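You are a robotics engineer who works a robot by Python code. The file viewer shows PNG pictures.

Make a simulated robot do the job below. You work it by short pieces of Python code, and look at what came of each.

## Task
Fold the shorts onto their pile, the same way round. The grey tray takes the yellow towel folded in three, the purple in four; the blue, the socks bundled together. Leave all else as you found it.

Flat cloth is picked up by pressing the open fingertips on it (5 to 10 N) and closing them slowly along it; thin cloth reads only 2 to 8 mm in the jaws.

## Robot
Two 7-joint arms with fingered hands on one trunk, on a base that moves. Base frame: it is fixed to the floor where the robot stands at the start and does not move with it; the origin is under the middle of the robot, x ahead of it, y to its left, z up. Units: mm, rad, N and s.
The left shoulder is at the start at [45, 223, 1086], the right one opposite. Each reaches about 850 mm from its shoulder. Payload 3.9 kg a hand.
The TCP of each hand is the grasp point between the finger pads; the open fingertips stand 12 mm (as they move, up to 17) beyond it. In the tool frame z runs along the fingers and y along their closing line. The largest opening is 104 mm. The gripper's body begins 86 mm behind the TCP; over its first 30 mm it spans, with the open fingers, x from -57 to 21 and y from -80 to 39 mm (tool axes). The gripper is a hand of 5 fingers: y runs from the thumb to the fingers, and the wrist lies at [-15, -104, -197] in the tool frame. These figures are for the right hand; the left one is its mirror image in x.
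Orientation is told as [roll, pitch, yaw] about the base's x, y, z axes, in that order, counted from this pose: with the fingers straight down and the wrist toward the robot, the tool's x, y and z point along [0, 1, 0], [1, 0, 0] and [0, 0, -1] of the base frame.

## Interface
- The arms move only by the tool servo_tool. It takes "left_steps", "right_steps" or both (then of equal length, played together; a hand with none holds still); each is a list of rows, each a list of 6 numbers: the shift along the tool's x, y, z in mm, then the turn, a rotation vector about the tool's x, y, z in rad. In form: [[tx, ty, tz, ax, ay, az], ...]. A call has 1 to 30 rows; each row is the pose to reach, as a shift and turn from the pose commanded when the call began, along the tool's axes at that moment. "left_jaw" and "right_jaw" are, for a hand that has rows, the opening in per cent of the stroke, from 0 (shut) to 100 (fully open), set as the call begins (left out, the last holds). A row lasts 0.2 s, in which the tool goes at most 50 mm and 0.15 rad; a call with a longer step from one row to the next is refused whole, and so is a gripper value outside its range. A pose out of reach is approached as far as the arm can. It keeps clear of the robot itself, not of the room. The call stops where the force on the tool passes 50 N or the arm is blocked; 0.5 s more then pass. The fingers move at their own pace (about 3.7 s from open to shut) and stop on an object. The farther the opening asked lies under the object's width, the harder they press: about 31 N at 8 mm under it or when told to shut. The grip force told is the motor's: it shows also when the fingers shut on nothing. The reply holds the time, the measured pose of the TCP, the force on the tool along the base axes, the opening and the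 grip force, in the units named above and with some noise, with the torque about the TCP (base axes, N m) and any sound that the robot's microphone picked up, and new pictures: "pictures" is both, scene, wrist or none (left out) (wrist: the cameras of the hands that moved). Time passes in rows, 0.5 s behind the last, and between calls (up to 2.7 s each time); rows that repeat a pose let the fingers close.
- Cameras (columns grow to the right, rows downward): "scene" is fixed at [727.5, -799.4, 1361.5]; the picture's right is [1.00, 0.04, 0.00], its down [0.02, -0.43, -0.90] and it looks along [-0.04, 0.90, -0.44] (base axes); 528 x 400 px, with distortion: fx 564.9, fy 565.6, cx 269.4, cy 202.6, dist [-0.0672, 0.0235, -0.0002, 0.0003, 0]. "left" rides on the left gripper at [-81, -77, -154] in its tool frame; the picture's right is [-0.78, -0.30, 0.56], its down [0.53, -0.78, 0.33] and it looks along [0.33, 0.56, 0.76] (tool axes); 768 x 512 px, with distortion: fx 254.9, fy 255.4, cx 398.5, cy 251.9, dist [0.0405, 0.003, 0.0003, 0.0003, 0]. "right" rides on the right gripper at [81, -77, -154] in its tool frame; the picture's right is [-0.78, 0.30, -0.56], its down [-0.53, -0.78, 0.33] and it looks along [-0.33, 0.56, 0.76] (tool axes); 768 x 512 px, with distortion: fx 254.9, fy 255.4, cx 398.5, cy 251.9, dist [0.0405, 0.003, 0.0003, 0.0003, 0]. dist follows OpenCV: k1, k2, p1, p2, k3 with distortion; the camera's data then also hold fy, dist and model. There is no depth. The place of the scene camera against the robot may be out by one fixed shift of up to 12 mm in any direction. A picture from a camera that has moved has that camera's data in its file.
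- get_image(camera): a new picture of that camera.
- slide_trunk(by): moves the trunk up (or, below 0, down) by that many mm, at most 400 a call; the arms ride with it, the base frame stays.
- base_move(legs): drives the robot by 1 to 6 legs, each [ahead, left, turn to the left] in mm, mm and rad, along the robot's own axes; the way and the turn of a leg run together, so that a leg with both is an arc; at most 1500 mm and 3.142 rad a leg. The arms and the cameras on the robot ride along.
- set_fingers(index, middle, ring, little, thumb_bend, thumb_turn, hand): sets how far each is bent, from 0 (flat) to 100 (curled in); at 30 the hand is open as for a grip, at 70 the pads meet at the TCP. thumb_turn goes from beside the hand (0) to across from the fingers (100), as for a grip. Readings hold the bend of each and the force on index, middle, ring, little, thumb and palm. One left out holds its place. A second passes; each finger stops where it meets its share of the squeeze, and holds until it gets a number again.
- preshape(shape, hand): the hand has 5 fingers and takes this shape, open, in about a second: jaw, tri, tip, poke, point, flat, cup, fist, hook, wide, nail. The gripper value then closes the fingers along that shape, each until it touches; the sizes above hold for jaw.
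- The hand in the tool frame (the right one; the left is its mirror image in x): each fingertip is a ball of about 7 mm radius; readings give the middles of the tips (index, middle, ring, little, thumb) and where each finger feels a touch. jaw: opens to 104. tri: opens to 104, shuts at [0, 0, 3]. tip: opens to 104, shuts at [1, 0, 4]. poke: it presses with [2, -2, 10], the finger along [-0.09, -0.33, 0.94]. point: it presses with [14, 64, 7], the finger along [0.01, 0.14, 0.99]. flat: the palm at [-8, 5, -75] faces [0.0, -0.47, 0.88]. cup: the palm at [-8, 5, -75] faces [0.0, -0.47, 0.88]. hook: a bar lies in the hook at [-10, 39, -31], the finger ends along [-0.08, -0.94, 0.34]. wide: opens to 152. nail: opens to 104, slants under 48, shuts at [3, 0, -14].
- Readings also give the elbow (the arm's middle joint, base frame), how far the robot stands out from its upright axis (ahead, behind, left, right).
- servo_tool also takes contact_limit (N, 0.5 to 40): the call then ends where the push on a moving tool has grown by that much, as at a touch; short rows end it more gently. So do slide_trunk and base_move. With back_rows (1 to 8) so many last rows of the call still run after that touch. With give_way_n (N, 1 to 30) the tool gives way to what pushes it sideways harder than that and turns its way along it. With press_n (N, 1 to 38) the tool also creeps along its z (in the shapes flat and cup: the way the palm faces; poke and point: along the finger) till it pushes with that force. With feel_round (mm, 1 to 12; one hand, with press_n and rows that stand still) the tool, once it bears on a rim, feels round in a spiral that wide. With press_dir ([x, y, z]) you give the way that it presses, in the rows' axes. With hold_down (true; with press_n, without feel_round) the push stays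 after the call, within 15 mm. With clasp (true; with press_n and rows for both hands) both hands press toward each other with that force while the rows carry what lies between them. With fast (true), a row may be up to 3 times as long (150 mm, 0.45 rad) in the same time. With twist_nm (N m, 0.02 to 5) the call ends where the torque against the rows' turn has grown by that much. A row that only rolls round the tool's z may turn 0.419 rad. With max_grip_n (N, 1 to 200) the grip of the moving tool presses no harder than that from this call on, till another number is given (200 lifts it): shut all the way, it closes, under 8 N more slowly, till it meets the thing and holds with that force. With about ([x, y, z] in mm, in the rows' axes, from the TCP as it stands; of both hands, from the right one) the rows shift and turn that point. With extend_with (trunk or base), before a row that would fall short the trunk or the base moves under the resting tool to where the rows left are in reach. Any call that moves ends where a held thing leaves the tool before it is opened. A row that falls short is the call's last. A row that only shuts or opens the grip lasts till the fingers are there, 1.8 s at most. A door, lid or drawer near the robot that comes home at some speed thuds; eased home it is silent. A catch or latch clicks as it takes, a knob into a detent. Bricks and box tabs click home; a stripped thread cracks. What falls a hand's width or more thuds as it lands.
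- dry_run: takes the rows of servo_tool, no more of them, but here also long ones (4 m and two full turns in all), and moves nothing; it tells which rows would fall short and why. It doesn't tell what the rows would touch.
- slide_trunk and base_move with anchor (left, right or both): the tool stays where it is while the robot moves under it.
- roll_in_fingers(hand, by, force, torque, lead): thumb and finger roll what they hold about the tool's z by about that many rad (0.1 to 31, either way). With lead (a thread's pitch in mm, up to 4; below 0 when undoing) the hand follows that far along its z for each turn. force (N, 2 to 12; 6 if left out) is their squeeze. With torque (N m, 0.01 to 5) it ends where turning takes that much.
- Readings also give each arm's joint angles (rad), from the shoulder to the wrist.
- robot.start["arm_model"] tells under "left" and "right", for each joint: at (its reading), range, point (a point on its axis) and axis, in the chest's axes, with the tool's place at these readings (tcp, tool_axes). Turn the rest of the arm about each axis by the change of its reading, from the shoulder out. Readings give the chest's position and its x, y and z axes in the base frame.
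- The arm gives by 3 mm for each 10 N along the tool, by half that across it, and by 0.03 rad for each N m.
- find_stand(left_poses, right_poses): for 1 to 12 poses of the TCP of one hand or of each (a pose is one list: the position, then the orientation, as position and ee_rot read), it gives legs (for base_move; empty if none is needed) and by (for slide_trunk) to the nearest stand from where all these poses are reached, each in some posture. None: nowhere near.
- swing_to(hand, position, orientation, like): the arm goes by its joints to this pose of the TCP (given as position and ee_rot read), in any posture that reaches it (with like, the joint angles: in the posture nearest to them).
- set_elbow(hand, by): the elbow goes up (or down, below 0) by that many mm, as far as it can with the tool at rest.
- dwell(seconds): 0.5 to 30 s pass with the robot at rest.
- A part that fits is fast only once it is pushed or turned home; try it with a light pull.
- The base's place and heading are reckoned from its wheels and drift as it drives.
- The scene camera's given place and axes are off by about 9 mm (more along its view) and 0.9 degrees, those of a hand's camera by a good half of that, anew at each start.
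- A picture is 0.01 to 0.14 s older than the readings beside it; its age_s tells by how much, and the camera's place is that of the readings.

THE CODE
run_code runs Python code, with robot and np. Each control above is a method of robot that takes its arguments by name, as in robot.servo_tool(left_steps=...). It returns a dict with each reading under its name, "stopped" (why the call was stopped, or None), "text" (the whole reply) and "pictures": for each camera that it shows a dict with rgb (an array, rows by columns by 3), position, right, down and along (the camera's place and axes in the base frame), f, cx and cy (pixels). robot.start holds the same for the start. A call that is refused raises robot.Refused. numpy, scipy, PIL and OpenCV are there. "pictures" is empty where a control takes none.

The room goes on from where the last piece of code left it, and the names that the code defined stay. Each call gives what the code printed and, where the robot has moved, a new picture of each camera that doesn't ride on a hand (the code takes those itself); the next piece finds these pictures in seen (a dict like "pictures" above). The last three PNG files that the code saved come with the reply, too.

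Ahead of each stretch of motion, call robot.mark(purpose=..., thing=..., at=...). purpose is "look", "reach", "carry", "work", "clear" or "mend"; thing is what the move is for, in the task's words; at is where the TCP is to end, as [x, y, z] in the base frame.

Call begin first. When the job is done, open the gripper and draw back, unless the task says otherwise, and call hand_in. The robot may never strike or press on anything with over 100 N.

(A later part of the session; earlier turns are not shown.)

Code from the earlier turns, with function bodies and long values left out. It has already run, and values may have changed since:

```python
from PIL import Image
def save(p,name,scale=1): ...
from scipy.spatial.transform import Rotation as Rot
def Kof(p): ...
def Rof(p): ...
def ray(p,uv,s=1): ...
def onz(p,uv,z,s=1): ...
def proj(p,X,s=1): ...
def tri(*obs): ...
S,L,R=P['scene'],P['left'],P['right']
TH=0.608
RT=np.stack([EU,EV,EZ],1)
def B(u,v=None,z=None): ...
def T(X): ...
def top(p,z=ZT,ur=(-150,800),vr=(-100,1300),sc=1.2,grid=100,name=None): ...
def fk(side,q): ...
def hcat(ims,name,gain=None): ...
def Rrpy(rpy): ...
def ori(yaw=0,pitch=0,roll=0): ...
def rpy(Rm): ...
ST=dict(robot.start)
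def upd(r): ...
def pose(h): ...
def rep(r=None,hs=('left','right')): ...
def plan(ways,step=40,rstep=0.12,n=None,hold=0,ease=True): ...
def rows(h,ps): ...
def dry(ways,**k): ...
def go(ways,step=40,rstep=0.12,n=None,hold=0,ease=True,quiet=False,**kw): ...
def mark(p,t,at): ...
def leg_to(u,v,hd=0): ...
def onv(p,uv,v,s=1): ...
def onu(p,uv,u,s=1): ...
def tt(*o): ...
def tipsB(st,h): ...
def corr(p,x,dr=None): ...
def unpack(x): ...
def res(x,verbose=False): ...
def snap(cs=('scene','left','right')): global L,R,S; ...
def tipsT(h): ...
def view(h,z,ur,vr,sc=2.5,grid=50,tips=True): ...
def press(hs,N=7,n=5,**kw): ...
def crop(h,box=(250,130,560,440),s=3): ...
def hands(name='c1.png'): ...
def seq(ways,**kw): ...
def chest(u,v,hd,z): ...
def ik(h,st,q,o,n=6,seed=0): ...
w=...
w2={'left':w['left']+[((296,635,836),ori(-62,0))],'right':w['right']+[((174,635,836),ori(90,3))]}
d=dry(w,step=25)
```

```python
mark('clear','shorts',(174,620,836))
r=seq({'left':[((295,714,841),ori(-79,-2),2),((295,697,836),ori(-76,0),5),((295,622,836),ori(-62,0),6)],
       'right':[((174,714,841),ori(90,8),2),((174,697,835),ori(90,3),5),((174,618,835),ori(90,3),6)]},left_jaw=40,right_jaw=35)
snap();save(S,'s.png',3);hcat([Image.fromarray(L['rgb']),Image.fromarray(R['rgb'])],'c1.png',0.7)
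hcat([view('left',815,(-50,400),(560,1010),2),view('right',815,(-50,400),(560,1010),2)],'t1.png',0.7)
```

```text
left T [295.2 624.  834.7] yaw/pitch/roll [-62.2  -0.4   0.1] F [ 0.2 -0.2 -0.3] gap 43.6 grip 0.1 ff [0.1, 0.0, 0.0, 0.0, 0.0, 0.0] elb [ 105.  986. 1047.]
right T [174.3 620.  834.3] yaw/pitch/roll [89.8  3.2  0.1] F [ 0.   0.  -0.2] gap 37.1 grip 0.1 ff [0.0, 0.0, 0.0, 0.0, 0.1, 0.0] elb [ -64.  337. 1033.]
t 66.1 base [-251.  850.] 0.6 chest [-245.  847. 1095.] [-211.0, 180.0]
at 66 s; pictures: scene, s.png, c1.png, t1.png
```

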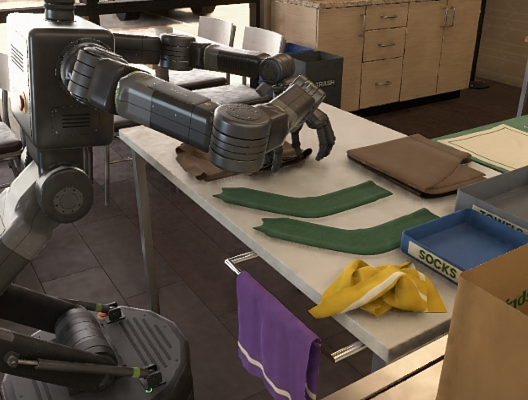

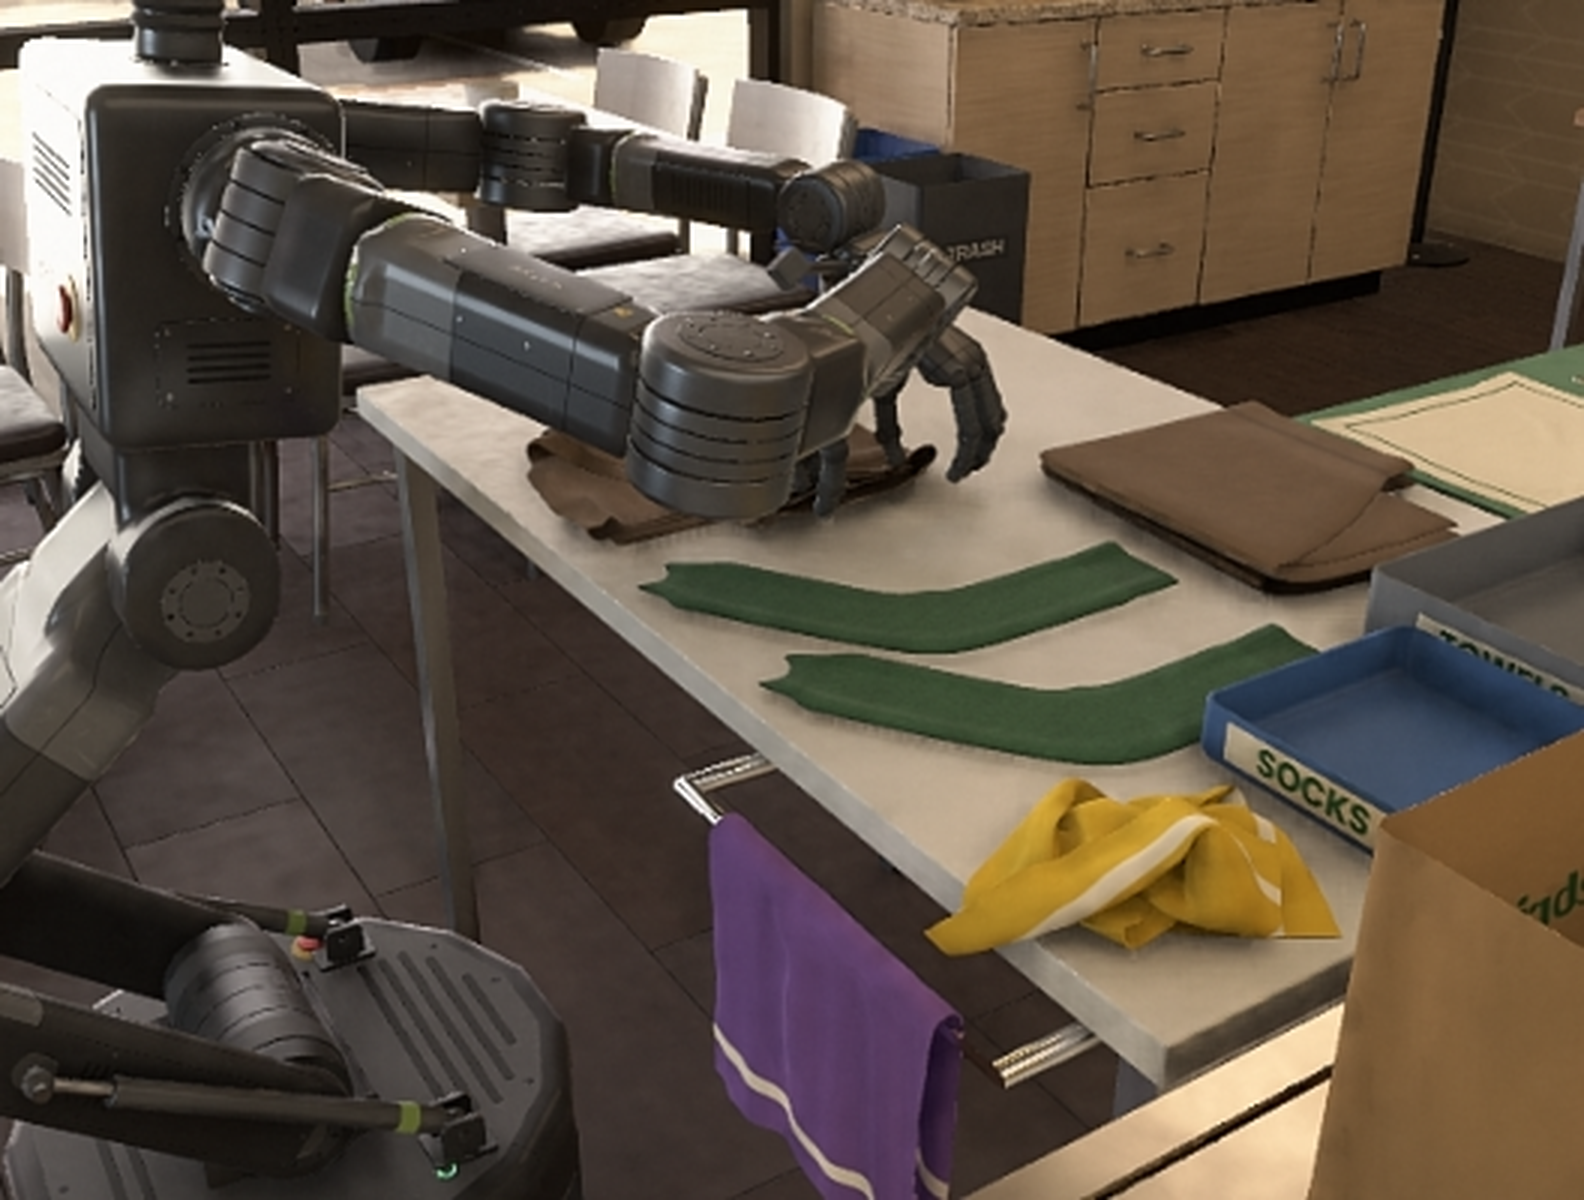

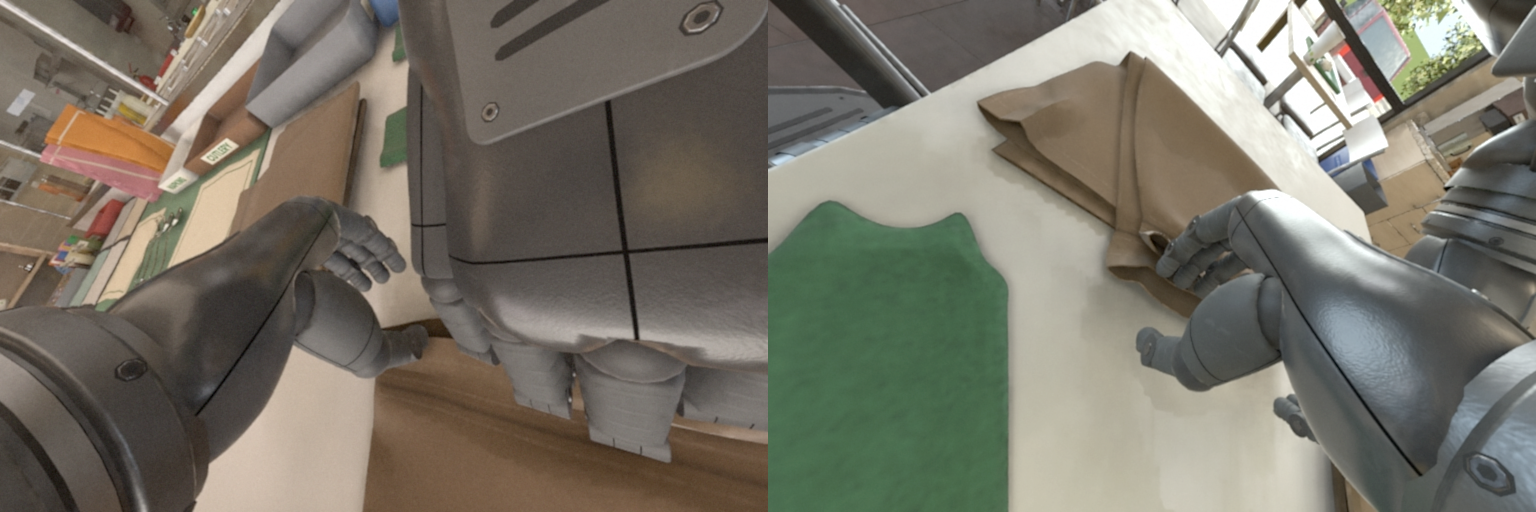

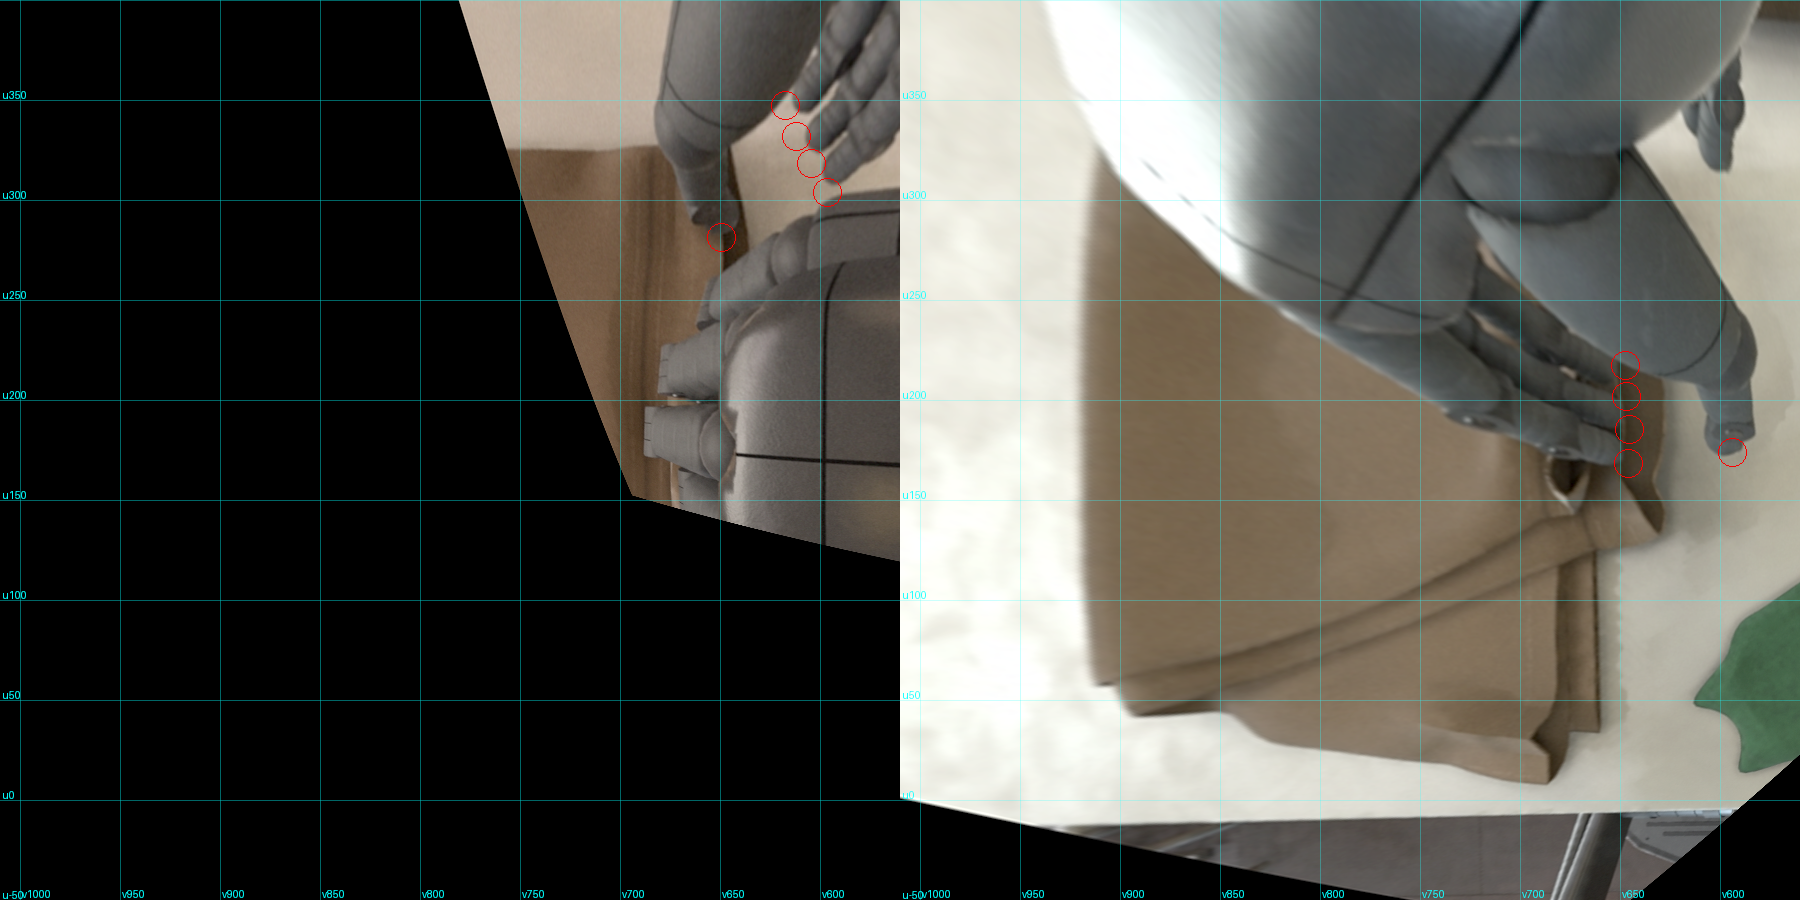

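```python
for st in [(-251,850,0.6,1095),(-290,900,-10,1095),(-290,980,-25,1095)]:
    print(st)
    for h,q,y in [('left',(290,862,818),-90),('right',(102,876,818),-40),('left',(290,720,1000),-70),('right',(102,720,1000),-20)]:
        print(' ',h,q,y,ik(h,st,q,ori(y),n=2))
for st in [(-140,500,0,1095),(-140,520,5,1095)]:
    print(st)
    for h,q,y,p in [('left',(650,570,1040),0,25),('right',(640,382,1040),45,25),('left',(468,570,845),0,0),('right',(455,382,845),50,0)]:
        print(' ',h,q,y,ik(h,st,q,ori(y,p),n=2))
w={'left':[((295,610,860),None),((300,700,910),ori(-70)),((292,858,870),ori(-90))],
   'right':[((170,600,860),None),((120,660,915),ori(40)),((102,872,870),ori(-40))]}
d=dry(w,step=35)
```

```text
(-251, 850, 0.6, 1095)
  left (290, 862, 818) -90 {'err': 0.0, 'margin': 0.75, 'j': 6, 'q': array([ 1.29,  0.34, -1.13,  1.28,  1.58, -1.26, -0.8 ]), 'elb': array([  84., 1170.,  977.]), 'wr': array([ 305.,  966., 1015.])}
  right (102, 876, 818) -40 {'err': 0.0, 'margin': 0.22, 'j': 7, 'q': array([ 1.95, -0.12, -2.01,  1.98,  1.4 , -1.65,  2.78]), 'elb': array([ 110.,  688., 1166.]), 'wr': array([  12.,  932., 1015.])}
  left (290, 720, 1000) -70 {'err': 0.0, 'margin': 0.46, 'j': 2, 'q': array([ 1.81,  0.06, -1.4 ,  1.16,  1.69, -1.14, -0.13]), 'elb': array([ 117., 1078., 1133.]), 'wr': array([ 268.,  823., 1197.])}
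  right (102, 720, 1000) -20 {'err': 0.0, 'margin': 0.07, 'j': 4, 'q': array([ 2.49,  0.63, -1.89,  2.44,  1.56, -1.53,  2.08]), 'elb': array([  -5.,  451., 1284.]), 'wr': array([  -1.,  742., 1197.])}
(-290, 900, -10, 1095)
  left (290, 862, 818) -90 {'err': 0.0, 'margin': 0.76, 'j': 6, 'q': array([ 1.27,  0.42, -1.06,  1.23,  1.53, -1.25, -0.76]), 'elb': array([  93., 1179.,  976.]), 'wr': array([ 305.,  966., 1015.])}
  right (102, 876, 818) -40 {'err': 0.0, 'margin': 0.31, 'j': 2, 'q': array([ 1.92, -0.09, -2.  ,  1.89,  1.26, -1.6 ,  2.53]), 'elb': array([  37.,  665., 1157.]), 'wr': array([  12.,  932., 1015.])}
  left (290, 720, 1000) -70 {'err': 0.0, 'margin': 0.46, 'j': 2, 'q': array([ 1.63,  0.06, -1.03,  1.04,  1.32, -1.35, -0.15]), 'elb': array([ 117., 1058., 1080.]), 'wr': array([ 268.,  823., 1197.])}
  right (102, 720, 1000) -20 {'err': 0.0, 'margin': 0.27, 'j': 4, 'q': array([ 2.27,  0.64, -1.79,  2.24,  1.38, -1.51,  1.76]), 'elb': array([ -88.,  454., 1238.]), 'wr': array([  -1.,  742., 1197.])}
(-290, 980, -25, 1095)
  left (290, 862, 818) -90 {'err': 0.0, 'margin': 0.78, 'j': 6, 'q': array([ 1.16,  0.6 , -0.93,  1.41,  1.41, -1.22, -0.54]), 'elb': array([ 142., 1216.,  960.]), 'wr': array([ 305.,  966., 1015.])}
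  right (102, 876, 818) -40 {'err': 0.0, 'margin': 0.34, 'j': 2, 'q': array([ 1.84, -0.06, -1.94,  1.89,  1.09, -1.57,  2.28]), 'elb': array([ -34.,  657., 1134.]), 'wr': array([  12.,  932., 1015.])}
  left (290, 720, 1000) -70 {'err': 0.0, 'margin': 0.51, 'j': 6, 'q': array([ 1.5 ,  0.14, -0.77,  1.13,  1.02, -1.5 , -0.04]), 'elb': array([ 152., 1056., 1042.]), 'wr': array([ 268.,  823., 1197.])}
  right (102, 720, 1000) -20 {'err': 0.0, 'margin': 0.45, 'j': 4, 'q': array([ 1.98,  0.6 , -1.53,  2.06,  1.24, -1.51,  1.38]), 'elb': array([-171.,  492., 1171.]), 'wr': array([  -1.,  742., 1197.])}
(-140, 500, 0, 1095)
  left (650, 570, 1040) 0 {'err': 0.0, 'margin': 0.52, 'j': 2, 'q': array([ 1.62,  0.12, -1.02,  0.86,  0.48, -1.05,  0.71]), 'elb': array([ 232.,  744., 1079.]), 'wr': array([ 472.,  585., 1175.])}
  right (640, 382, 1040) 45 {'err': 0.0, 'margin': 0.35, 'j': 4, 'q': array([ 1.67,  0.15, -0.55,  0.39,  1.32, -1.06, -0.81]), 'elb': array([ 231.,  239., 1100.]), 'wr': array([ 525.,  246., 1175.])}
  left (468, 570, 845) 0 {'err': 0.0, 'margin': 0.5, 'j': 6, 'q': array([ 1.21,  0.34, -1.02,  1.54,  0.56, -1.51,  0.92]), 'elb': array([189., 817., 956.]), 'wr': array([ 364.,  585., 1042.])}
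  right (455, 382, 845) 50 {'err': 0.0, 'margin': 0.8, 'j': 6, 'q': array([ 1.21,  0.56, -0.95,  1.46,  1.22, -1.21, -0.17]), 'elb': array([164., 116., 969.]), 'wr': array([ 399.,  292., 1042.])}
(-140, 520, 5, 1095)
  left (650, 570, 1040) 0 {'err': 0.0, 'margin': 0.34, 'j': 2, 'q': array([ 1.83, -0.07, -1.54,  0.6 ,  0.92, -0.83,  0.83]), 'elb': array([ 210.,  733., 1136.]), 'wr': array([ 472.,  585., 1175.])}
  right (640, 382, 1040) 45 {'err': 0.0, 'margin': 0.63, 'j': 4, 'q': array([ 1.58,  0.38, -0.66,  0.66,  1.41, -1.08, -0.68]), 'elb': array([ 241.,  217., 1072.]), 'wr': array([ 525.,  245., 1175.])}
  left (468, 570, 845) 0 {'err': 0.0, 'margin': 0.58, 'j': 6, 'q': array([ 1.32,  0.21, -1.18,  1.41,  0.62, -1.43,  0.97]), 'elb': array([185., 823., 982.]), 'wr': array([ 364.,  585., 1042.])}
  right (455, 382, 845) 50 {'err': 0.0, 'margin': 0.82, 'j': 6, 'q': array([ 1.15,  0.74, -0.9 ,  1.55,  1.27, -1.19, -0.16]), 'elb': array([165., 113., 973.]), 'wr': array([ 399.,  292., 1042.])}
22 rows: right hand would fall short: row 12, 13, 14, 15, 16, 17, 18, 19, 20 (row 12: joint 4 at its end (1 is at the shoulder); short by 15.0 mm and 0.122 rad; the last pose is in reach with the trunk moved by -50.0 mm; with extend_with the robot looks for a place from which the rows are in reach)
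at 66 s; pictures: scene
```

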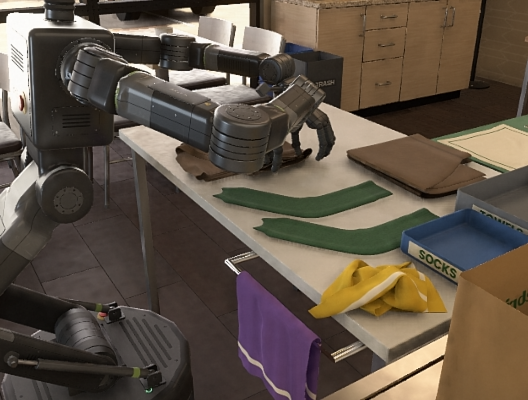

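```python
def cur():
    x,y,a=ST['robot x, y, heading'];t=T([x,y,0]);return t[0],t[1],np.degrees(a-TH)
def pre(q,o,st):
    "pose to take now so that it becomes (q,o) once the base stands at st"
    u,v,hd=cur();Rz=Rot.from_euler('z',hd-st[2],degrees=True).as_matrix()
    return tuple(Rz@(np.array(q,float)-[st[0],st[1],0])+[u,v,0]),Rz@o
st=(-300,980,-25)
w={'left':[((295,606,862),None),((325,760,915),ori(-62)),pre((292,858,905),ori(-90),st)],
   'right':[((174,600,862),None),((190,720,915),ori(50)),pre((104,870,905),ori(-40),st)]}
d=dry(w,step=40)
if 'every row' in d['text']:
    mark('reach','shorts',(102,876,820))
    go(w,step=40,left_jaw=75,right_jaw=75)
    r=upd(robot.base_move(legs=[leg_to(*st)]));rep(r)
    snap();save(S,'s.png',3)
    hcat([view('left',818,(-50,400),(560,1010),2),view('right',818,(-50,400),(560,1010),2)],'t1.png',0.7)
```

```text
19 rows: every row is in reach
left T [334.7 996.  904.7] yaw/pitch/roll [-64.1   0.3   0. ] F [0.2 0.2 0.2] gap 75.6 grip 0.0 ff [0.1, 0.0, 0.1, 0.0, 0.1, 0.1] elb [  54. 1268. 1061.]
right T [160.2 925.2 905. ] yaw/pitch/roll [-14.4   0.3  -0.2] F [ 0.1  0.2 -0.2] gap 78.5 grip 0.1 ff [0.0, 0.0, 0.1, 0.0, 0.1, 0.0] elb [ 121.  641. 1106.]
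t 71.0 base [-251.  850.] 0.6 chest [-245.  851. 1095.] [-211.0, 180.0]
left T [293.  852.6 904. ] yaw/pitch/roll [-90.1   0.2   0. ] F [-0.1 -0.2  0.2] gap 75.6 grip 0.1 ff [0.0, 0.1, 0.0, 0.0, 0.0, 0.0] elb [ 160. 1221. 1061.]
right T [104.7 865.2 904.5] yaw/pitch/roll [-40.6   0.2  -0.2] F [-0.1 -0.2 -0.2] gap 78.5 grip 0.0 ff [0.0, 0.1, 0.0, 0.0, 0.1, 0.0] elb [ -55.  628. 1106.]
t 72.8 base [-297.  981.] -25.8 chest [-291.  977. 1095.] [-211.0, 180.0]
at 73 s; pictures: scene, s.png, t1.png
```

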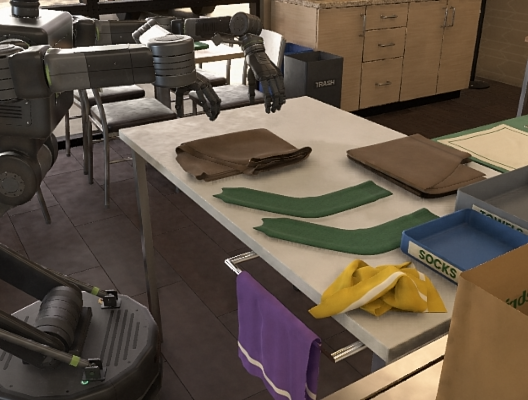

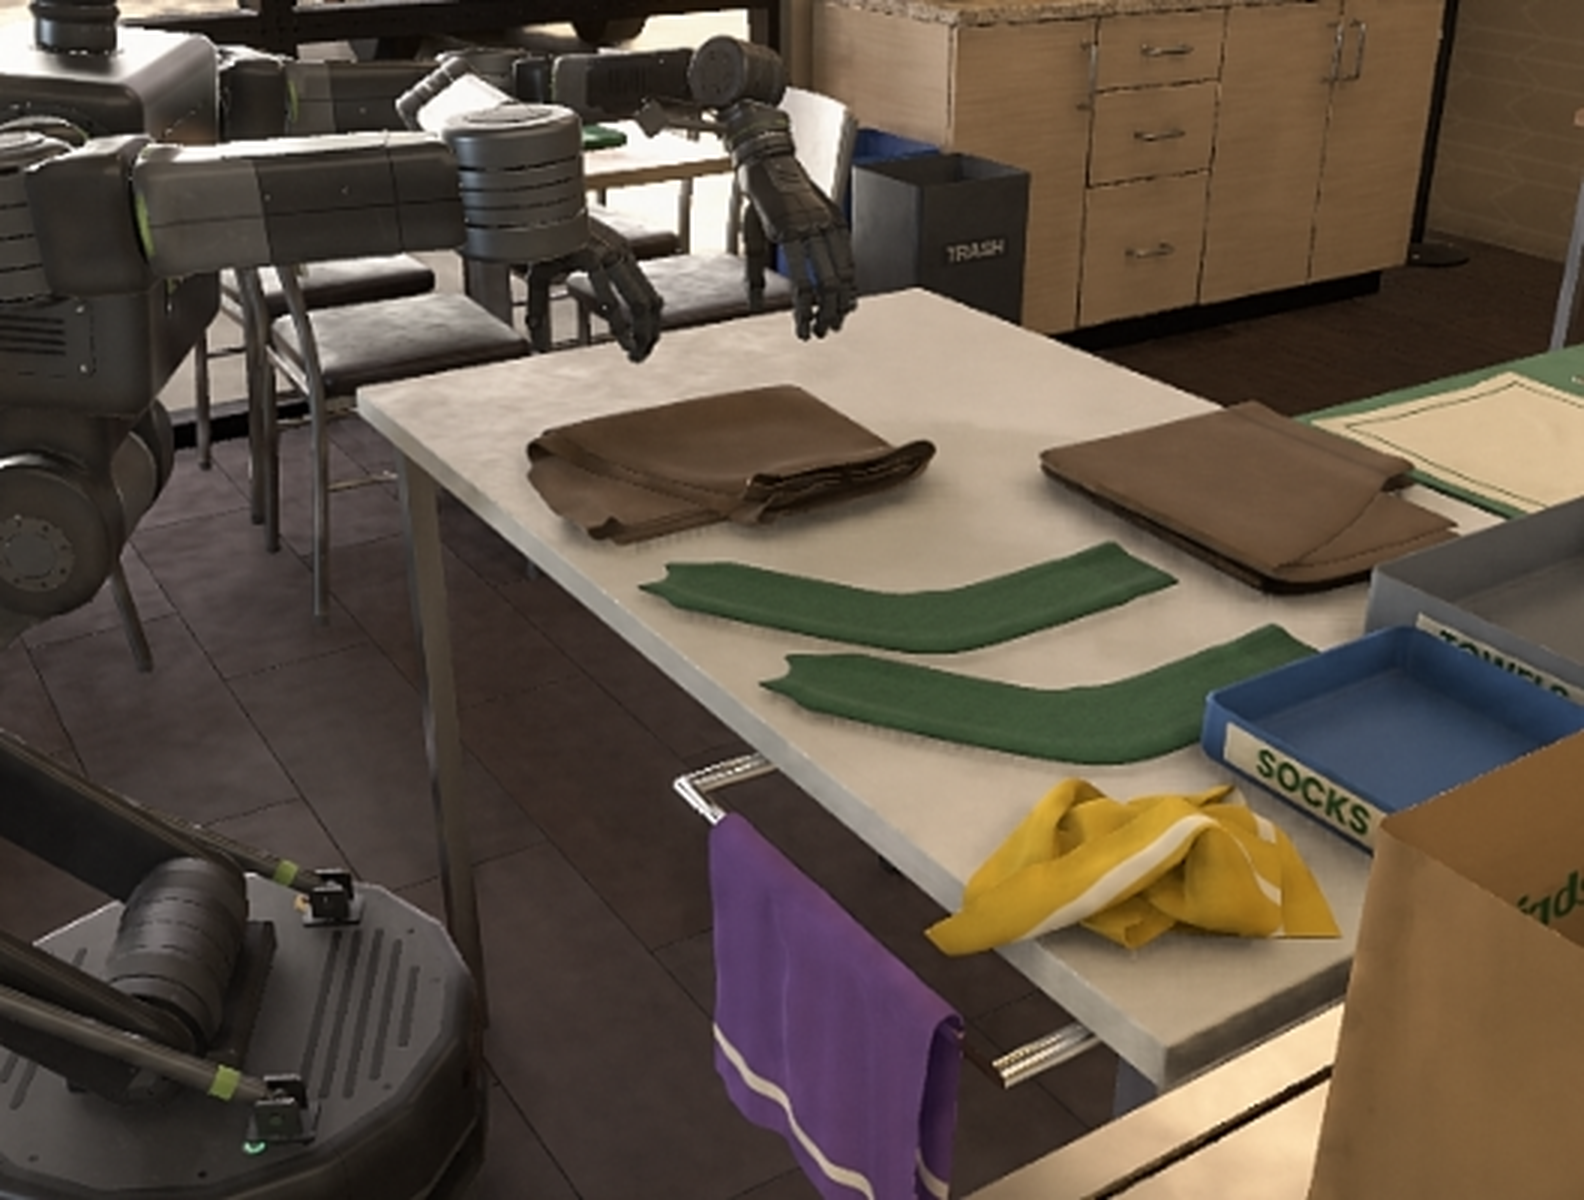

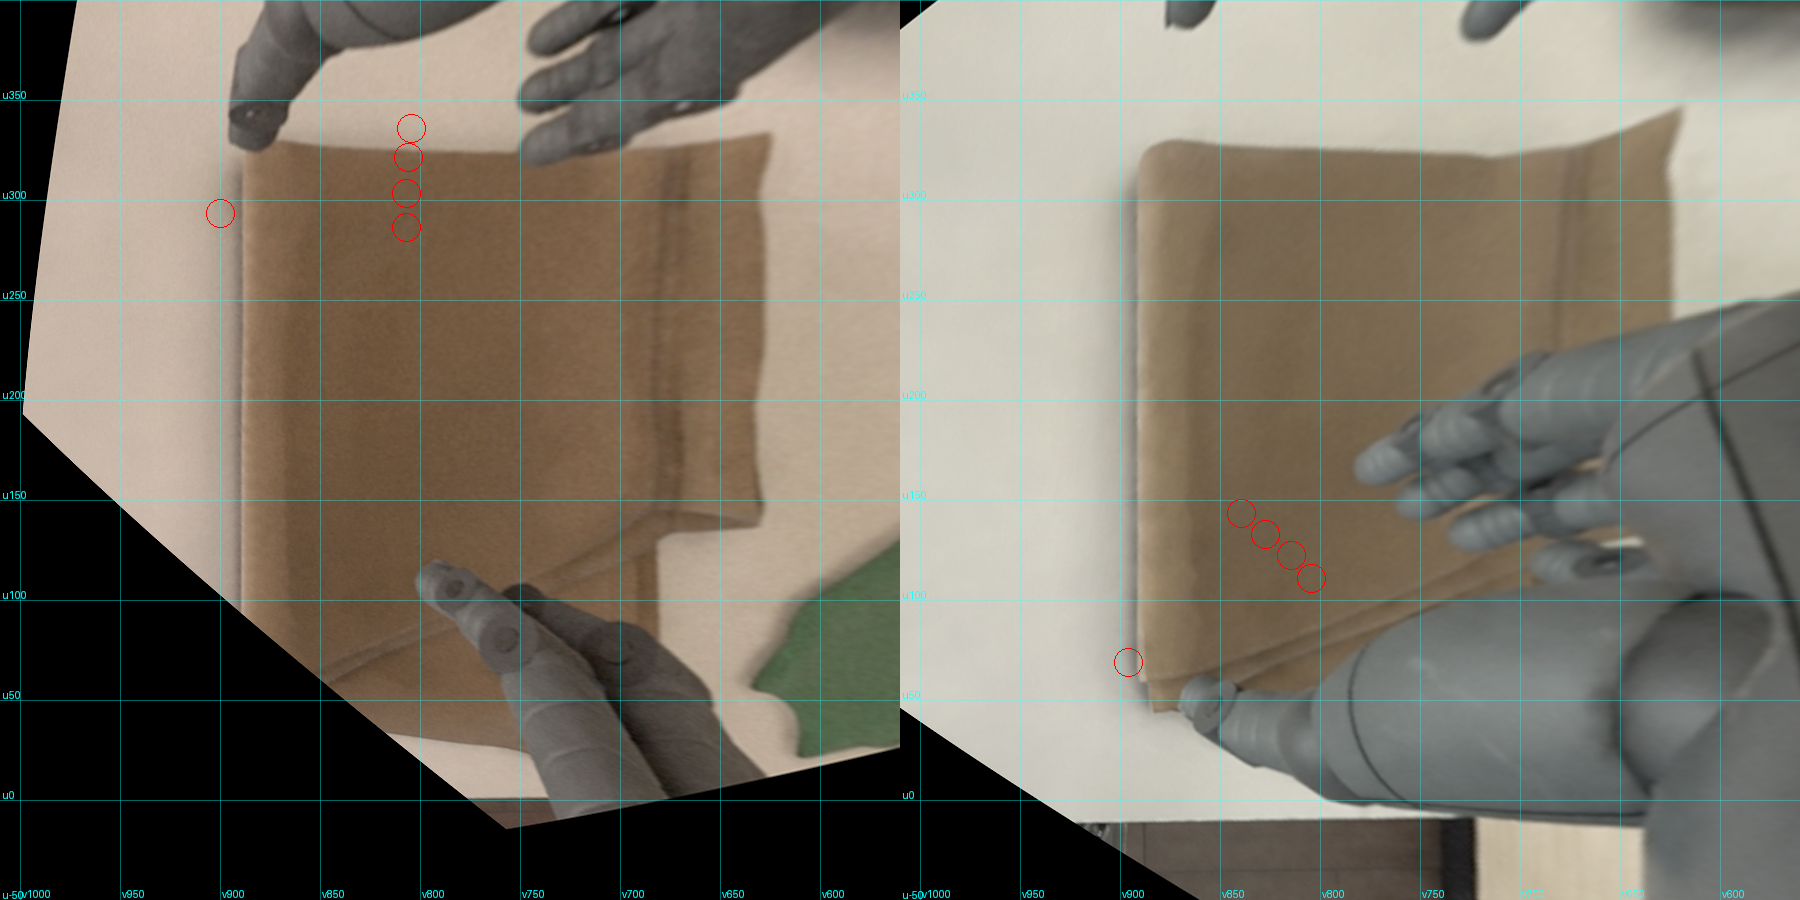

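```python
mark('reach','shorts',(106,866,818))
w={'left':[((290,851,850),ori(-90,2)),((290,851,827),ori(-90,2))],'right':[((106,866,850),ori(-40,2)),((106,866,827),ori(-40,2))]}
d=dry(w,step=20)
go(w,step=20)
r=press(('left','right'),8,7)
print(ST['left_moment'],ST['right_moment'])
r=press(('left','right'),8,12,left_jaw=0,right_jaw=0)
print(ST['left_fingertips'],ST['right_fingertips'])
snap();hands();save(S,'s.png',3)
```

```text
6 rows: every row is in reach
left T [289.9 853.1 827.5] yaw/pitch/roll [-90.    1.8   0.1] F [0.4 0.1 0.6] gap 75.6 grip 0.0 ff [0.1, 0.0, 0.0, 0.1, 0.0, 0.1] elb [ 154. 1227. 1023.]
right T [105.7 867.9 827.4] yaw/pitch/roll [-40.2   1.9  -0.2] F [0.1 0.2 0. ] gap 78.5 grip 0.0 ff [0.1, 0.0, 0.0, 0.1, 0.0, 0.1] elb [ -50.  640. 1095.]
t 74.5 base [-297.  981.] -25.8 chest [-291.  979. 1095.] [-211.0, 180.0]
left T [289.9 851.5 815.9] yaw/pitch/roll [-90.    2.9   0.3] F [0.3 2.  7.4] gap 77.8 grip 0.2 ff [0.0, 0.0, 0.1, 0.1, 0.0, 0.0] elb [ 151. 1227. 1015.]
right T [106.5 867.6 816.5] yaw/pitch/roll [-40.2   2.6  -0.1] F [-0.3  0.6  7.3] gap 77.4 grip 0.2 ff [0.0, 0.0, 0.0, 0.1, 0.0, 0.0] elb [ -50.  641. 1088.]
t 76.4 base [-297.  981.] -25.8 chest [-293.  980. 1095.] [-211.0, 180.0]
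[-0.25, -0.13, -0.01] [-0.1, -0.31, -0.02]
left T [288.2 849.9 817.5] yaw/pitch/roll [-90.4   2.8   0.1] F [-3.3 -0.5  8.2] gap 20.2 grip 31.1 ff [0.1, 0.0, 0.0, 0.1, 0.1, 0.0] elb [ 152. 1226. 1015.]
right T [107.8 866.  817.2] yaw/pitch/roll [-40.3   2.8  -0. ] F [ 3.8 -1.9  7.8] gap 24.8 grip 31.2 ff [0.1, 0.0, 0.1, 0.0, 0.0, 0.0] elb [ -50.  641. 1088.]
t 83.9 base [-297.  981.] -25.8 chest [-293.  979. 1095.] [-211.0, 180.0]
[[-5.2, 19.9, 3.2], [10.9, 19.4, 2.4], [27.5, 15.8, 0.6], [42.4, 29.8, -12.3], [-1.3, -2.9, -0.8]] [[5.6, 32.5, 3.8], [-10.7, 32.5, 3.1], [-28.1, 28.0, 0.0], [-43.5, 33.3, -11.7], [1.6, 15.9, -6.1]]
at 84 s; pictures: scene, c1.png, s.png
```

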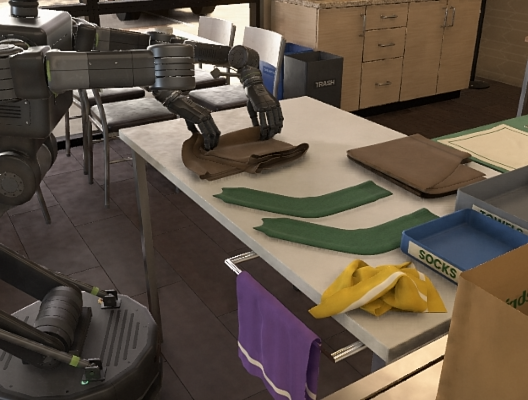

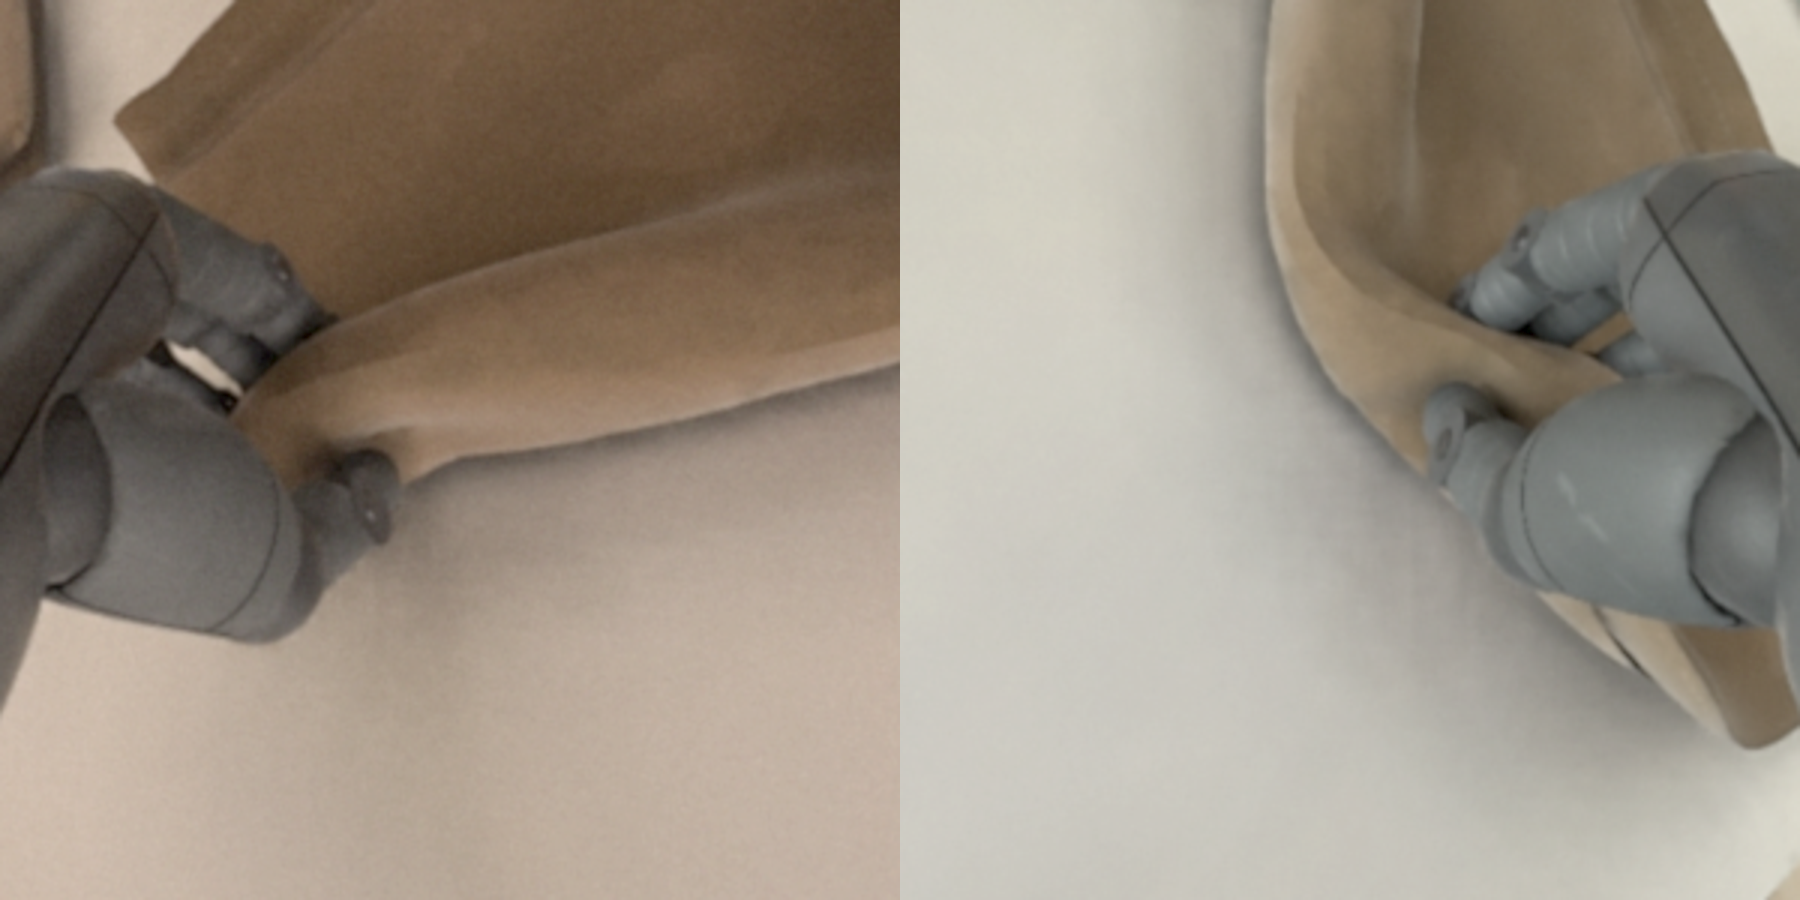

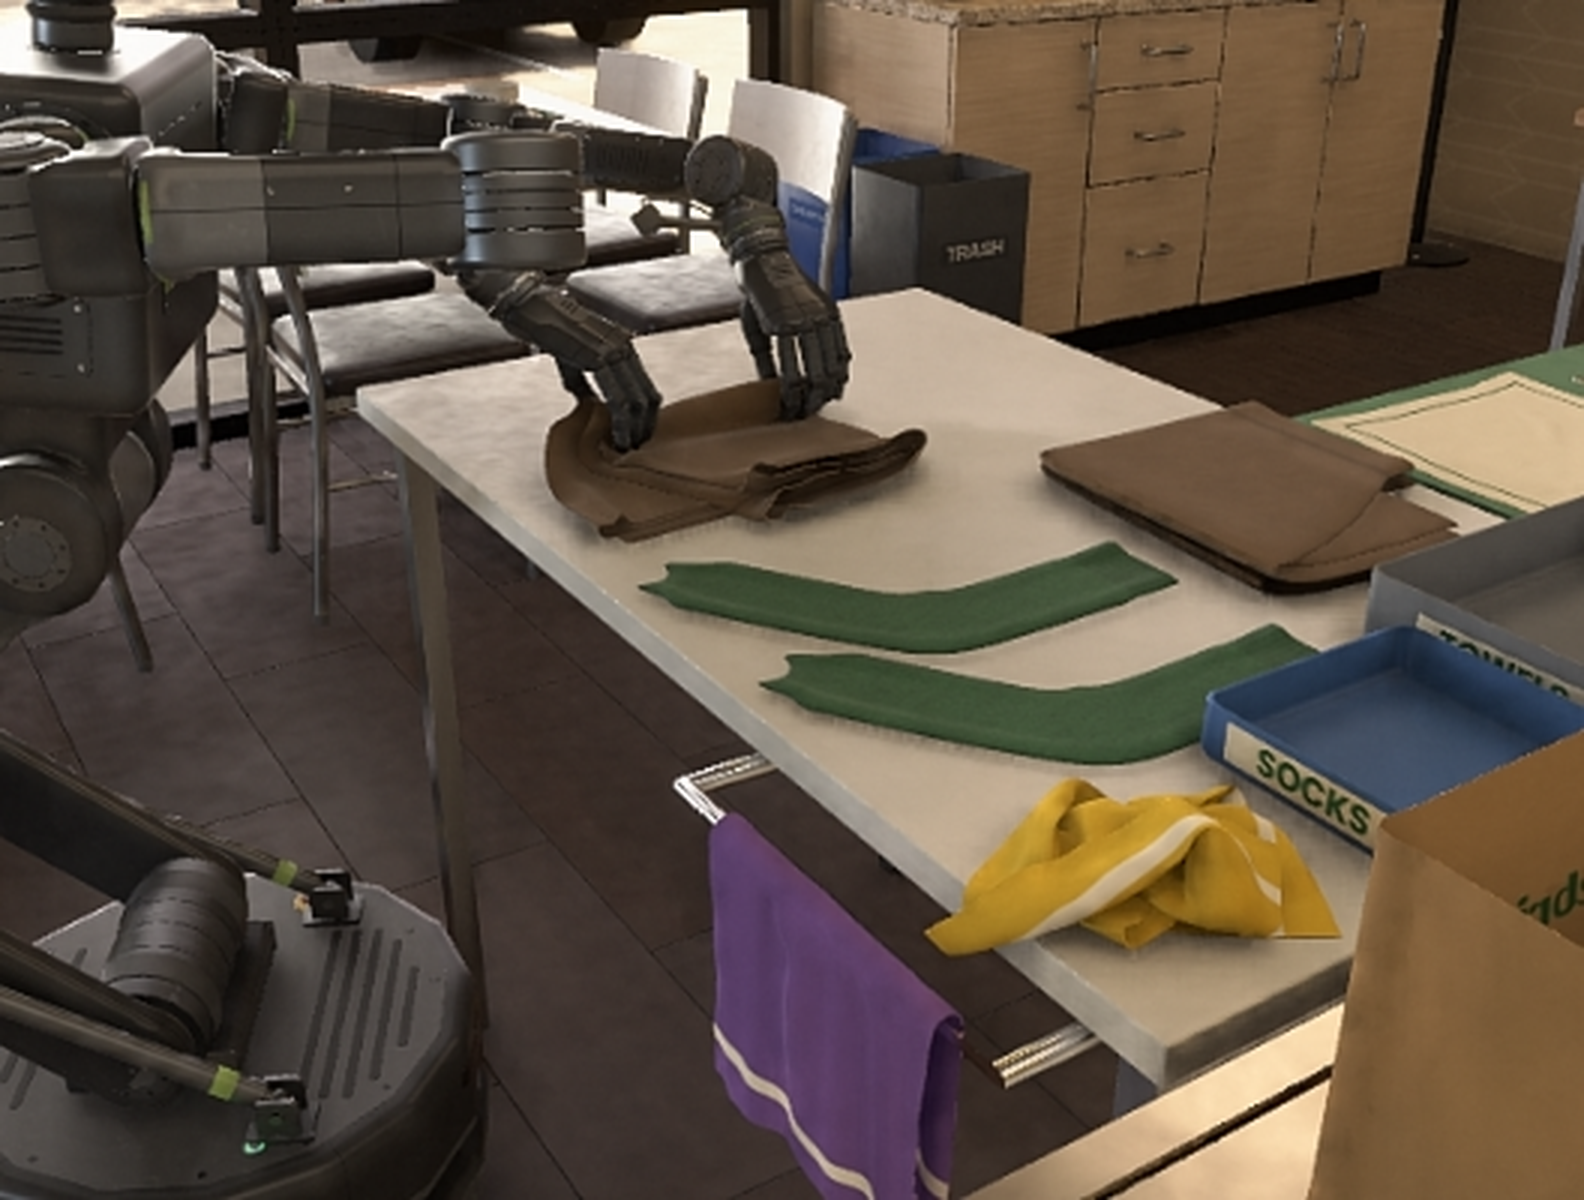

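```python
def grab_pair(offs):
    G={}
    pin={h:T(pose(h)[0]+pose(h)[1]@np.array(offs[h],float)) for h in offs}
    mid=(pin['left']+pin['right'])/2
    for h in offs: G[h]=(pin[h]-mid,pose(h)[1],np.array(offs[h],float))
    print('pinches',pin,'mid',mid);return G
def pair(G,mid,psi,tilt=0,k=1.0):
    "pose of both hands with the pinches' middle at mid, turned by psi (deg) about z, tilted forward about the table's v axis"
    Rt=Rot.from_euler('zy',[psi,-tilt],degrees=True).as_matrix();Rb=RT@Rt@RT.T;o={}
    for h,(d,Rm,off) in G.items():
        Rn=Rb@Rm;o[h]=(tuple(np.array(mid)+k*Rt@d-RT.T@Rn@off),Rn)
    return o
def ways(*ps): return {h:[p[h] for p in ps] for h in ps[0]}
G=grab_pair({'left':(0,8,0),'right':(0,24,0)})
w=ways(pair(G,(207,835,870),0,k=.975),pair(G,(207,790,970),0,k=.975),pair(G,(207,735,1055),8,k=.975),pair(G,(215,700,1075),50,k=.975))
d=dry(w,step=25,rstep=.1)
if 'every row' in d['text']:
    mark('carry','shorts',(215,700,1075))
    go(w,step=25,rstep=.1)
    snap();save(S,'s.png',3);hcat([Image.fromarray(L['rgb']),Image.fromarray(R['rgb'])],'c1.png',0.7)
```

```text
pinches {'left': array([288.167, 841.875, 817.892]), 'right': array([126.082, 850.496, 818.376])} mid [207.125 846.186 818.134]
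21 rows: every row is in reach
left T [ 264.6  761.  1068.3] yaw/pitch/roll [-40.    2.    0.5] F [ 0.  -0.3 -1.2] gap 16.6 grip 30.6 ff [0.1, 0.1, 0.0, 0.0, 0.0, 0.0] elb [ 153. 1135. 1182.]
right T [ 139.3  636.7 1067.6] yaw/pitch/roll [10.   2.6  0.4] F [ 0.2  0.3 -1.4] gap 21.6 grip 30.8 ff [0.0, 0.0, 0.1, 0.0, 0.0, 0.1] elb [-220.  468. 1152.]
t 89.4 base [-297.  981.] -25.8 chest [-292.  977. 1095.] [-211.0, 180.0]
at 90 s; pictures: scene, s.png, c1.png
```

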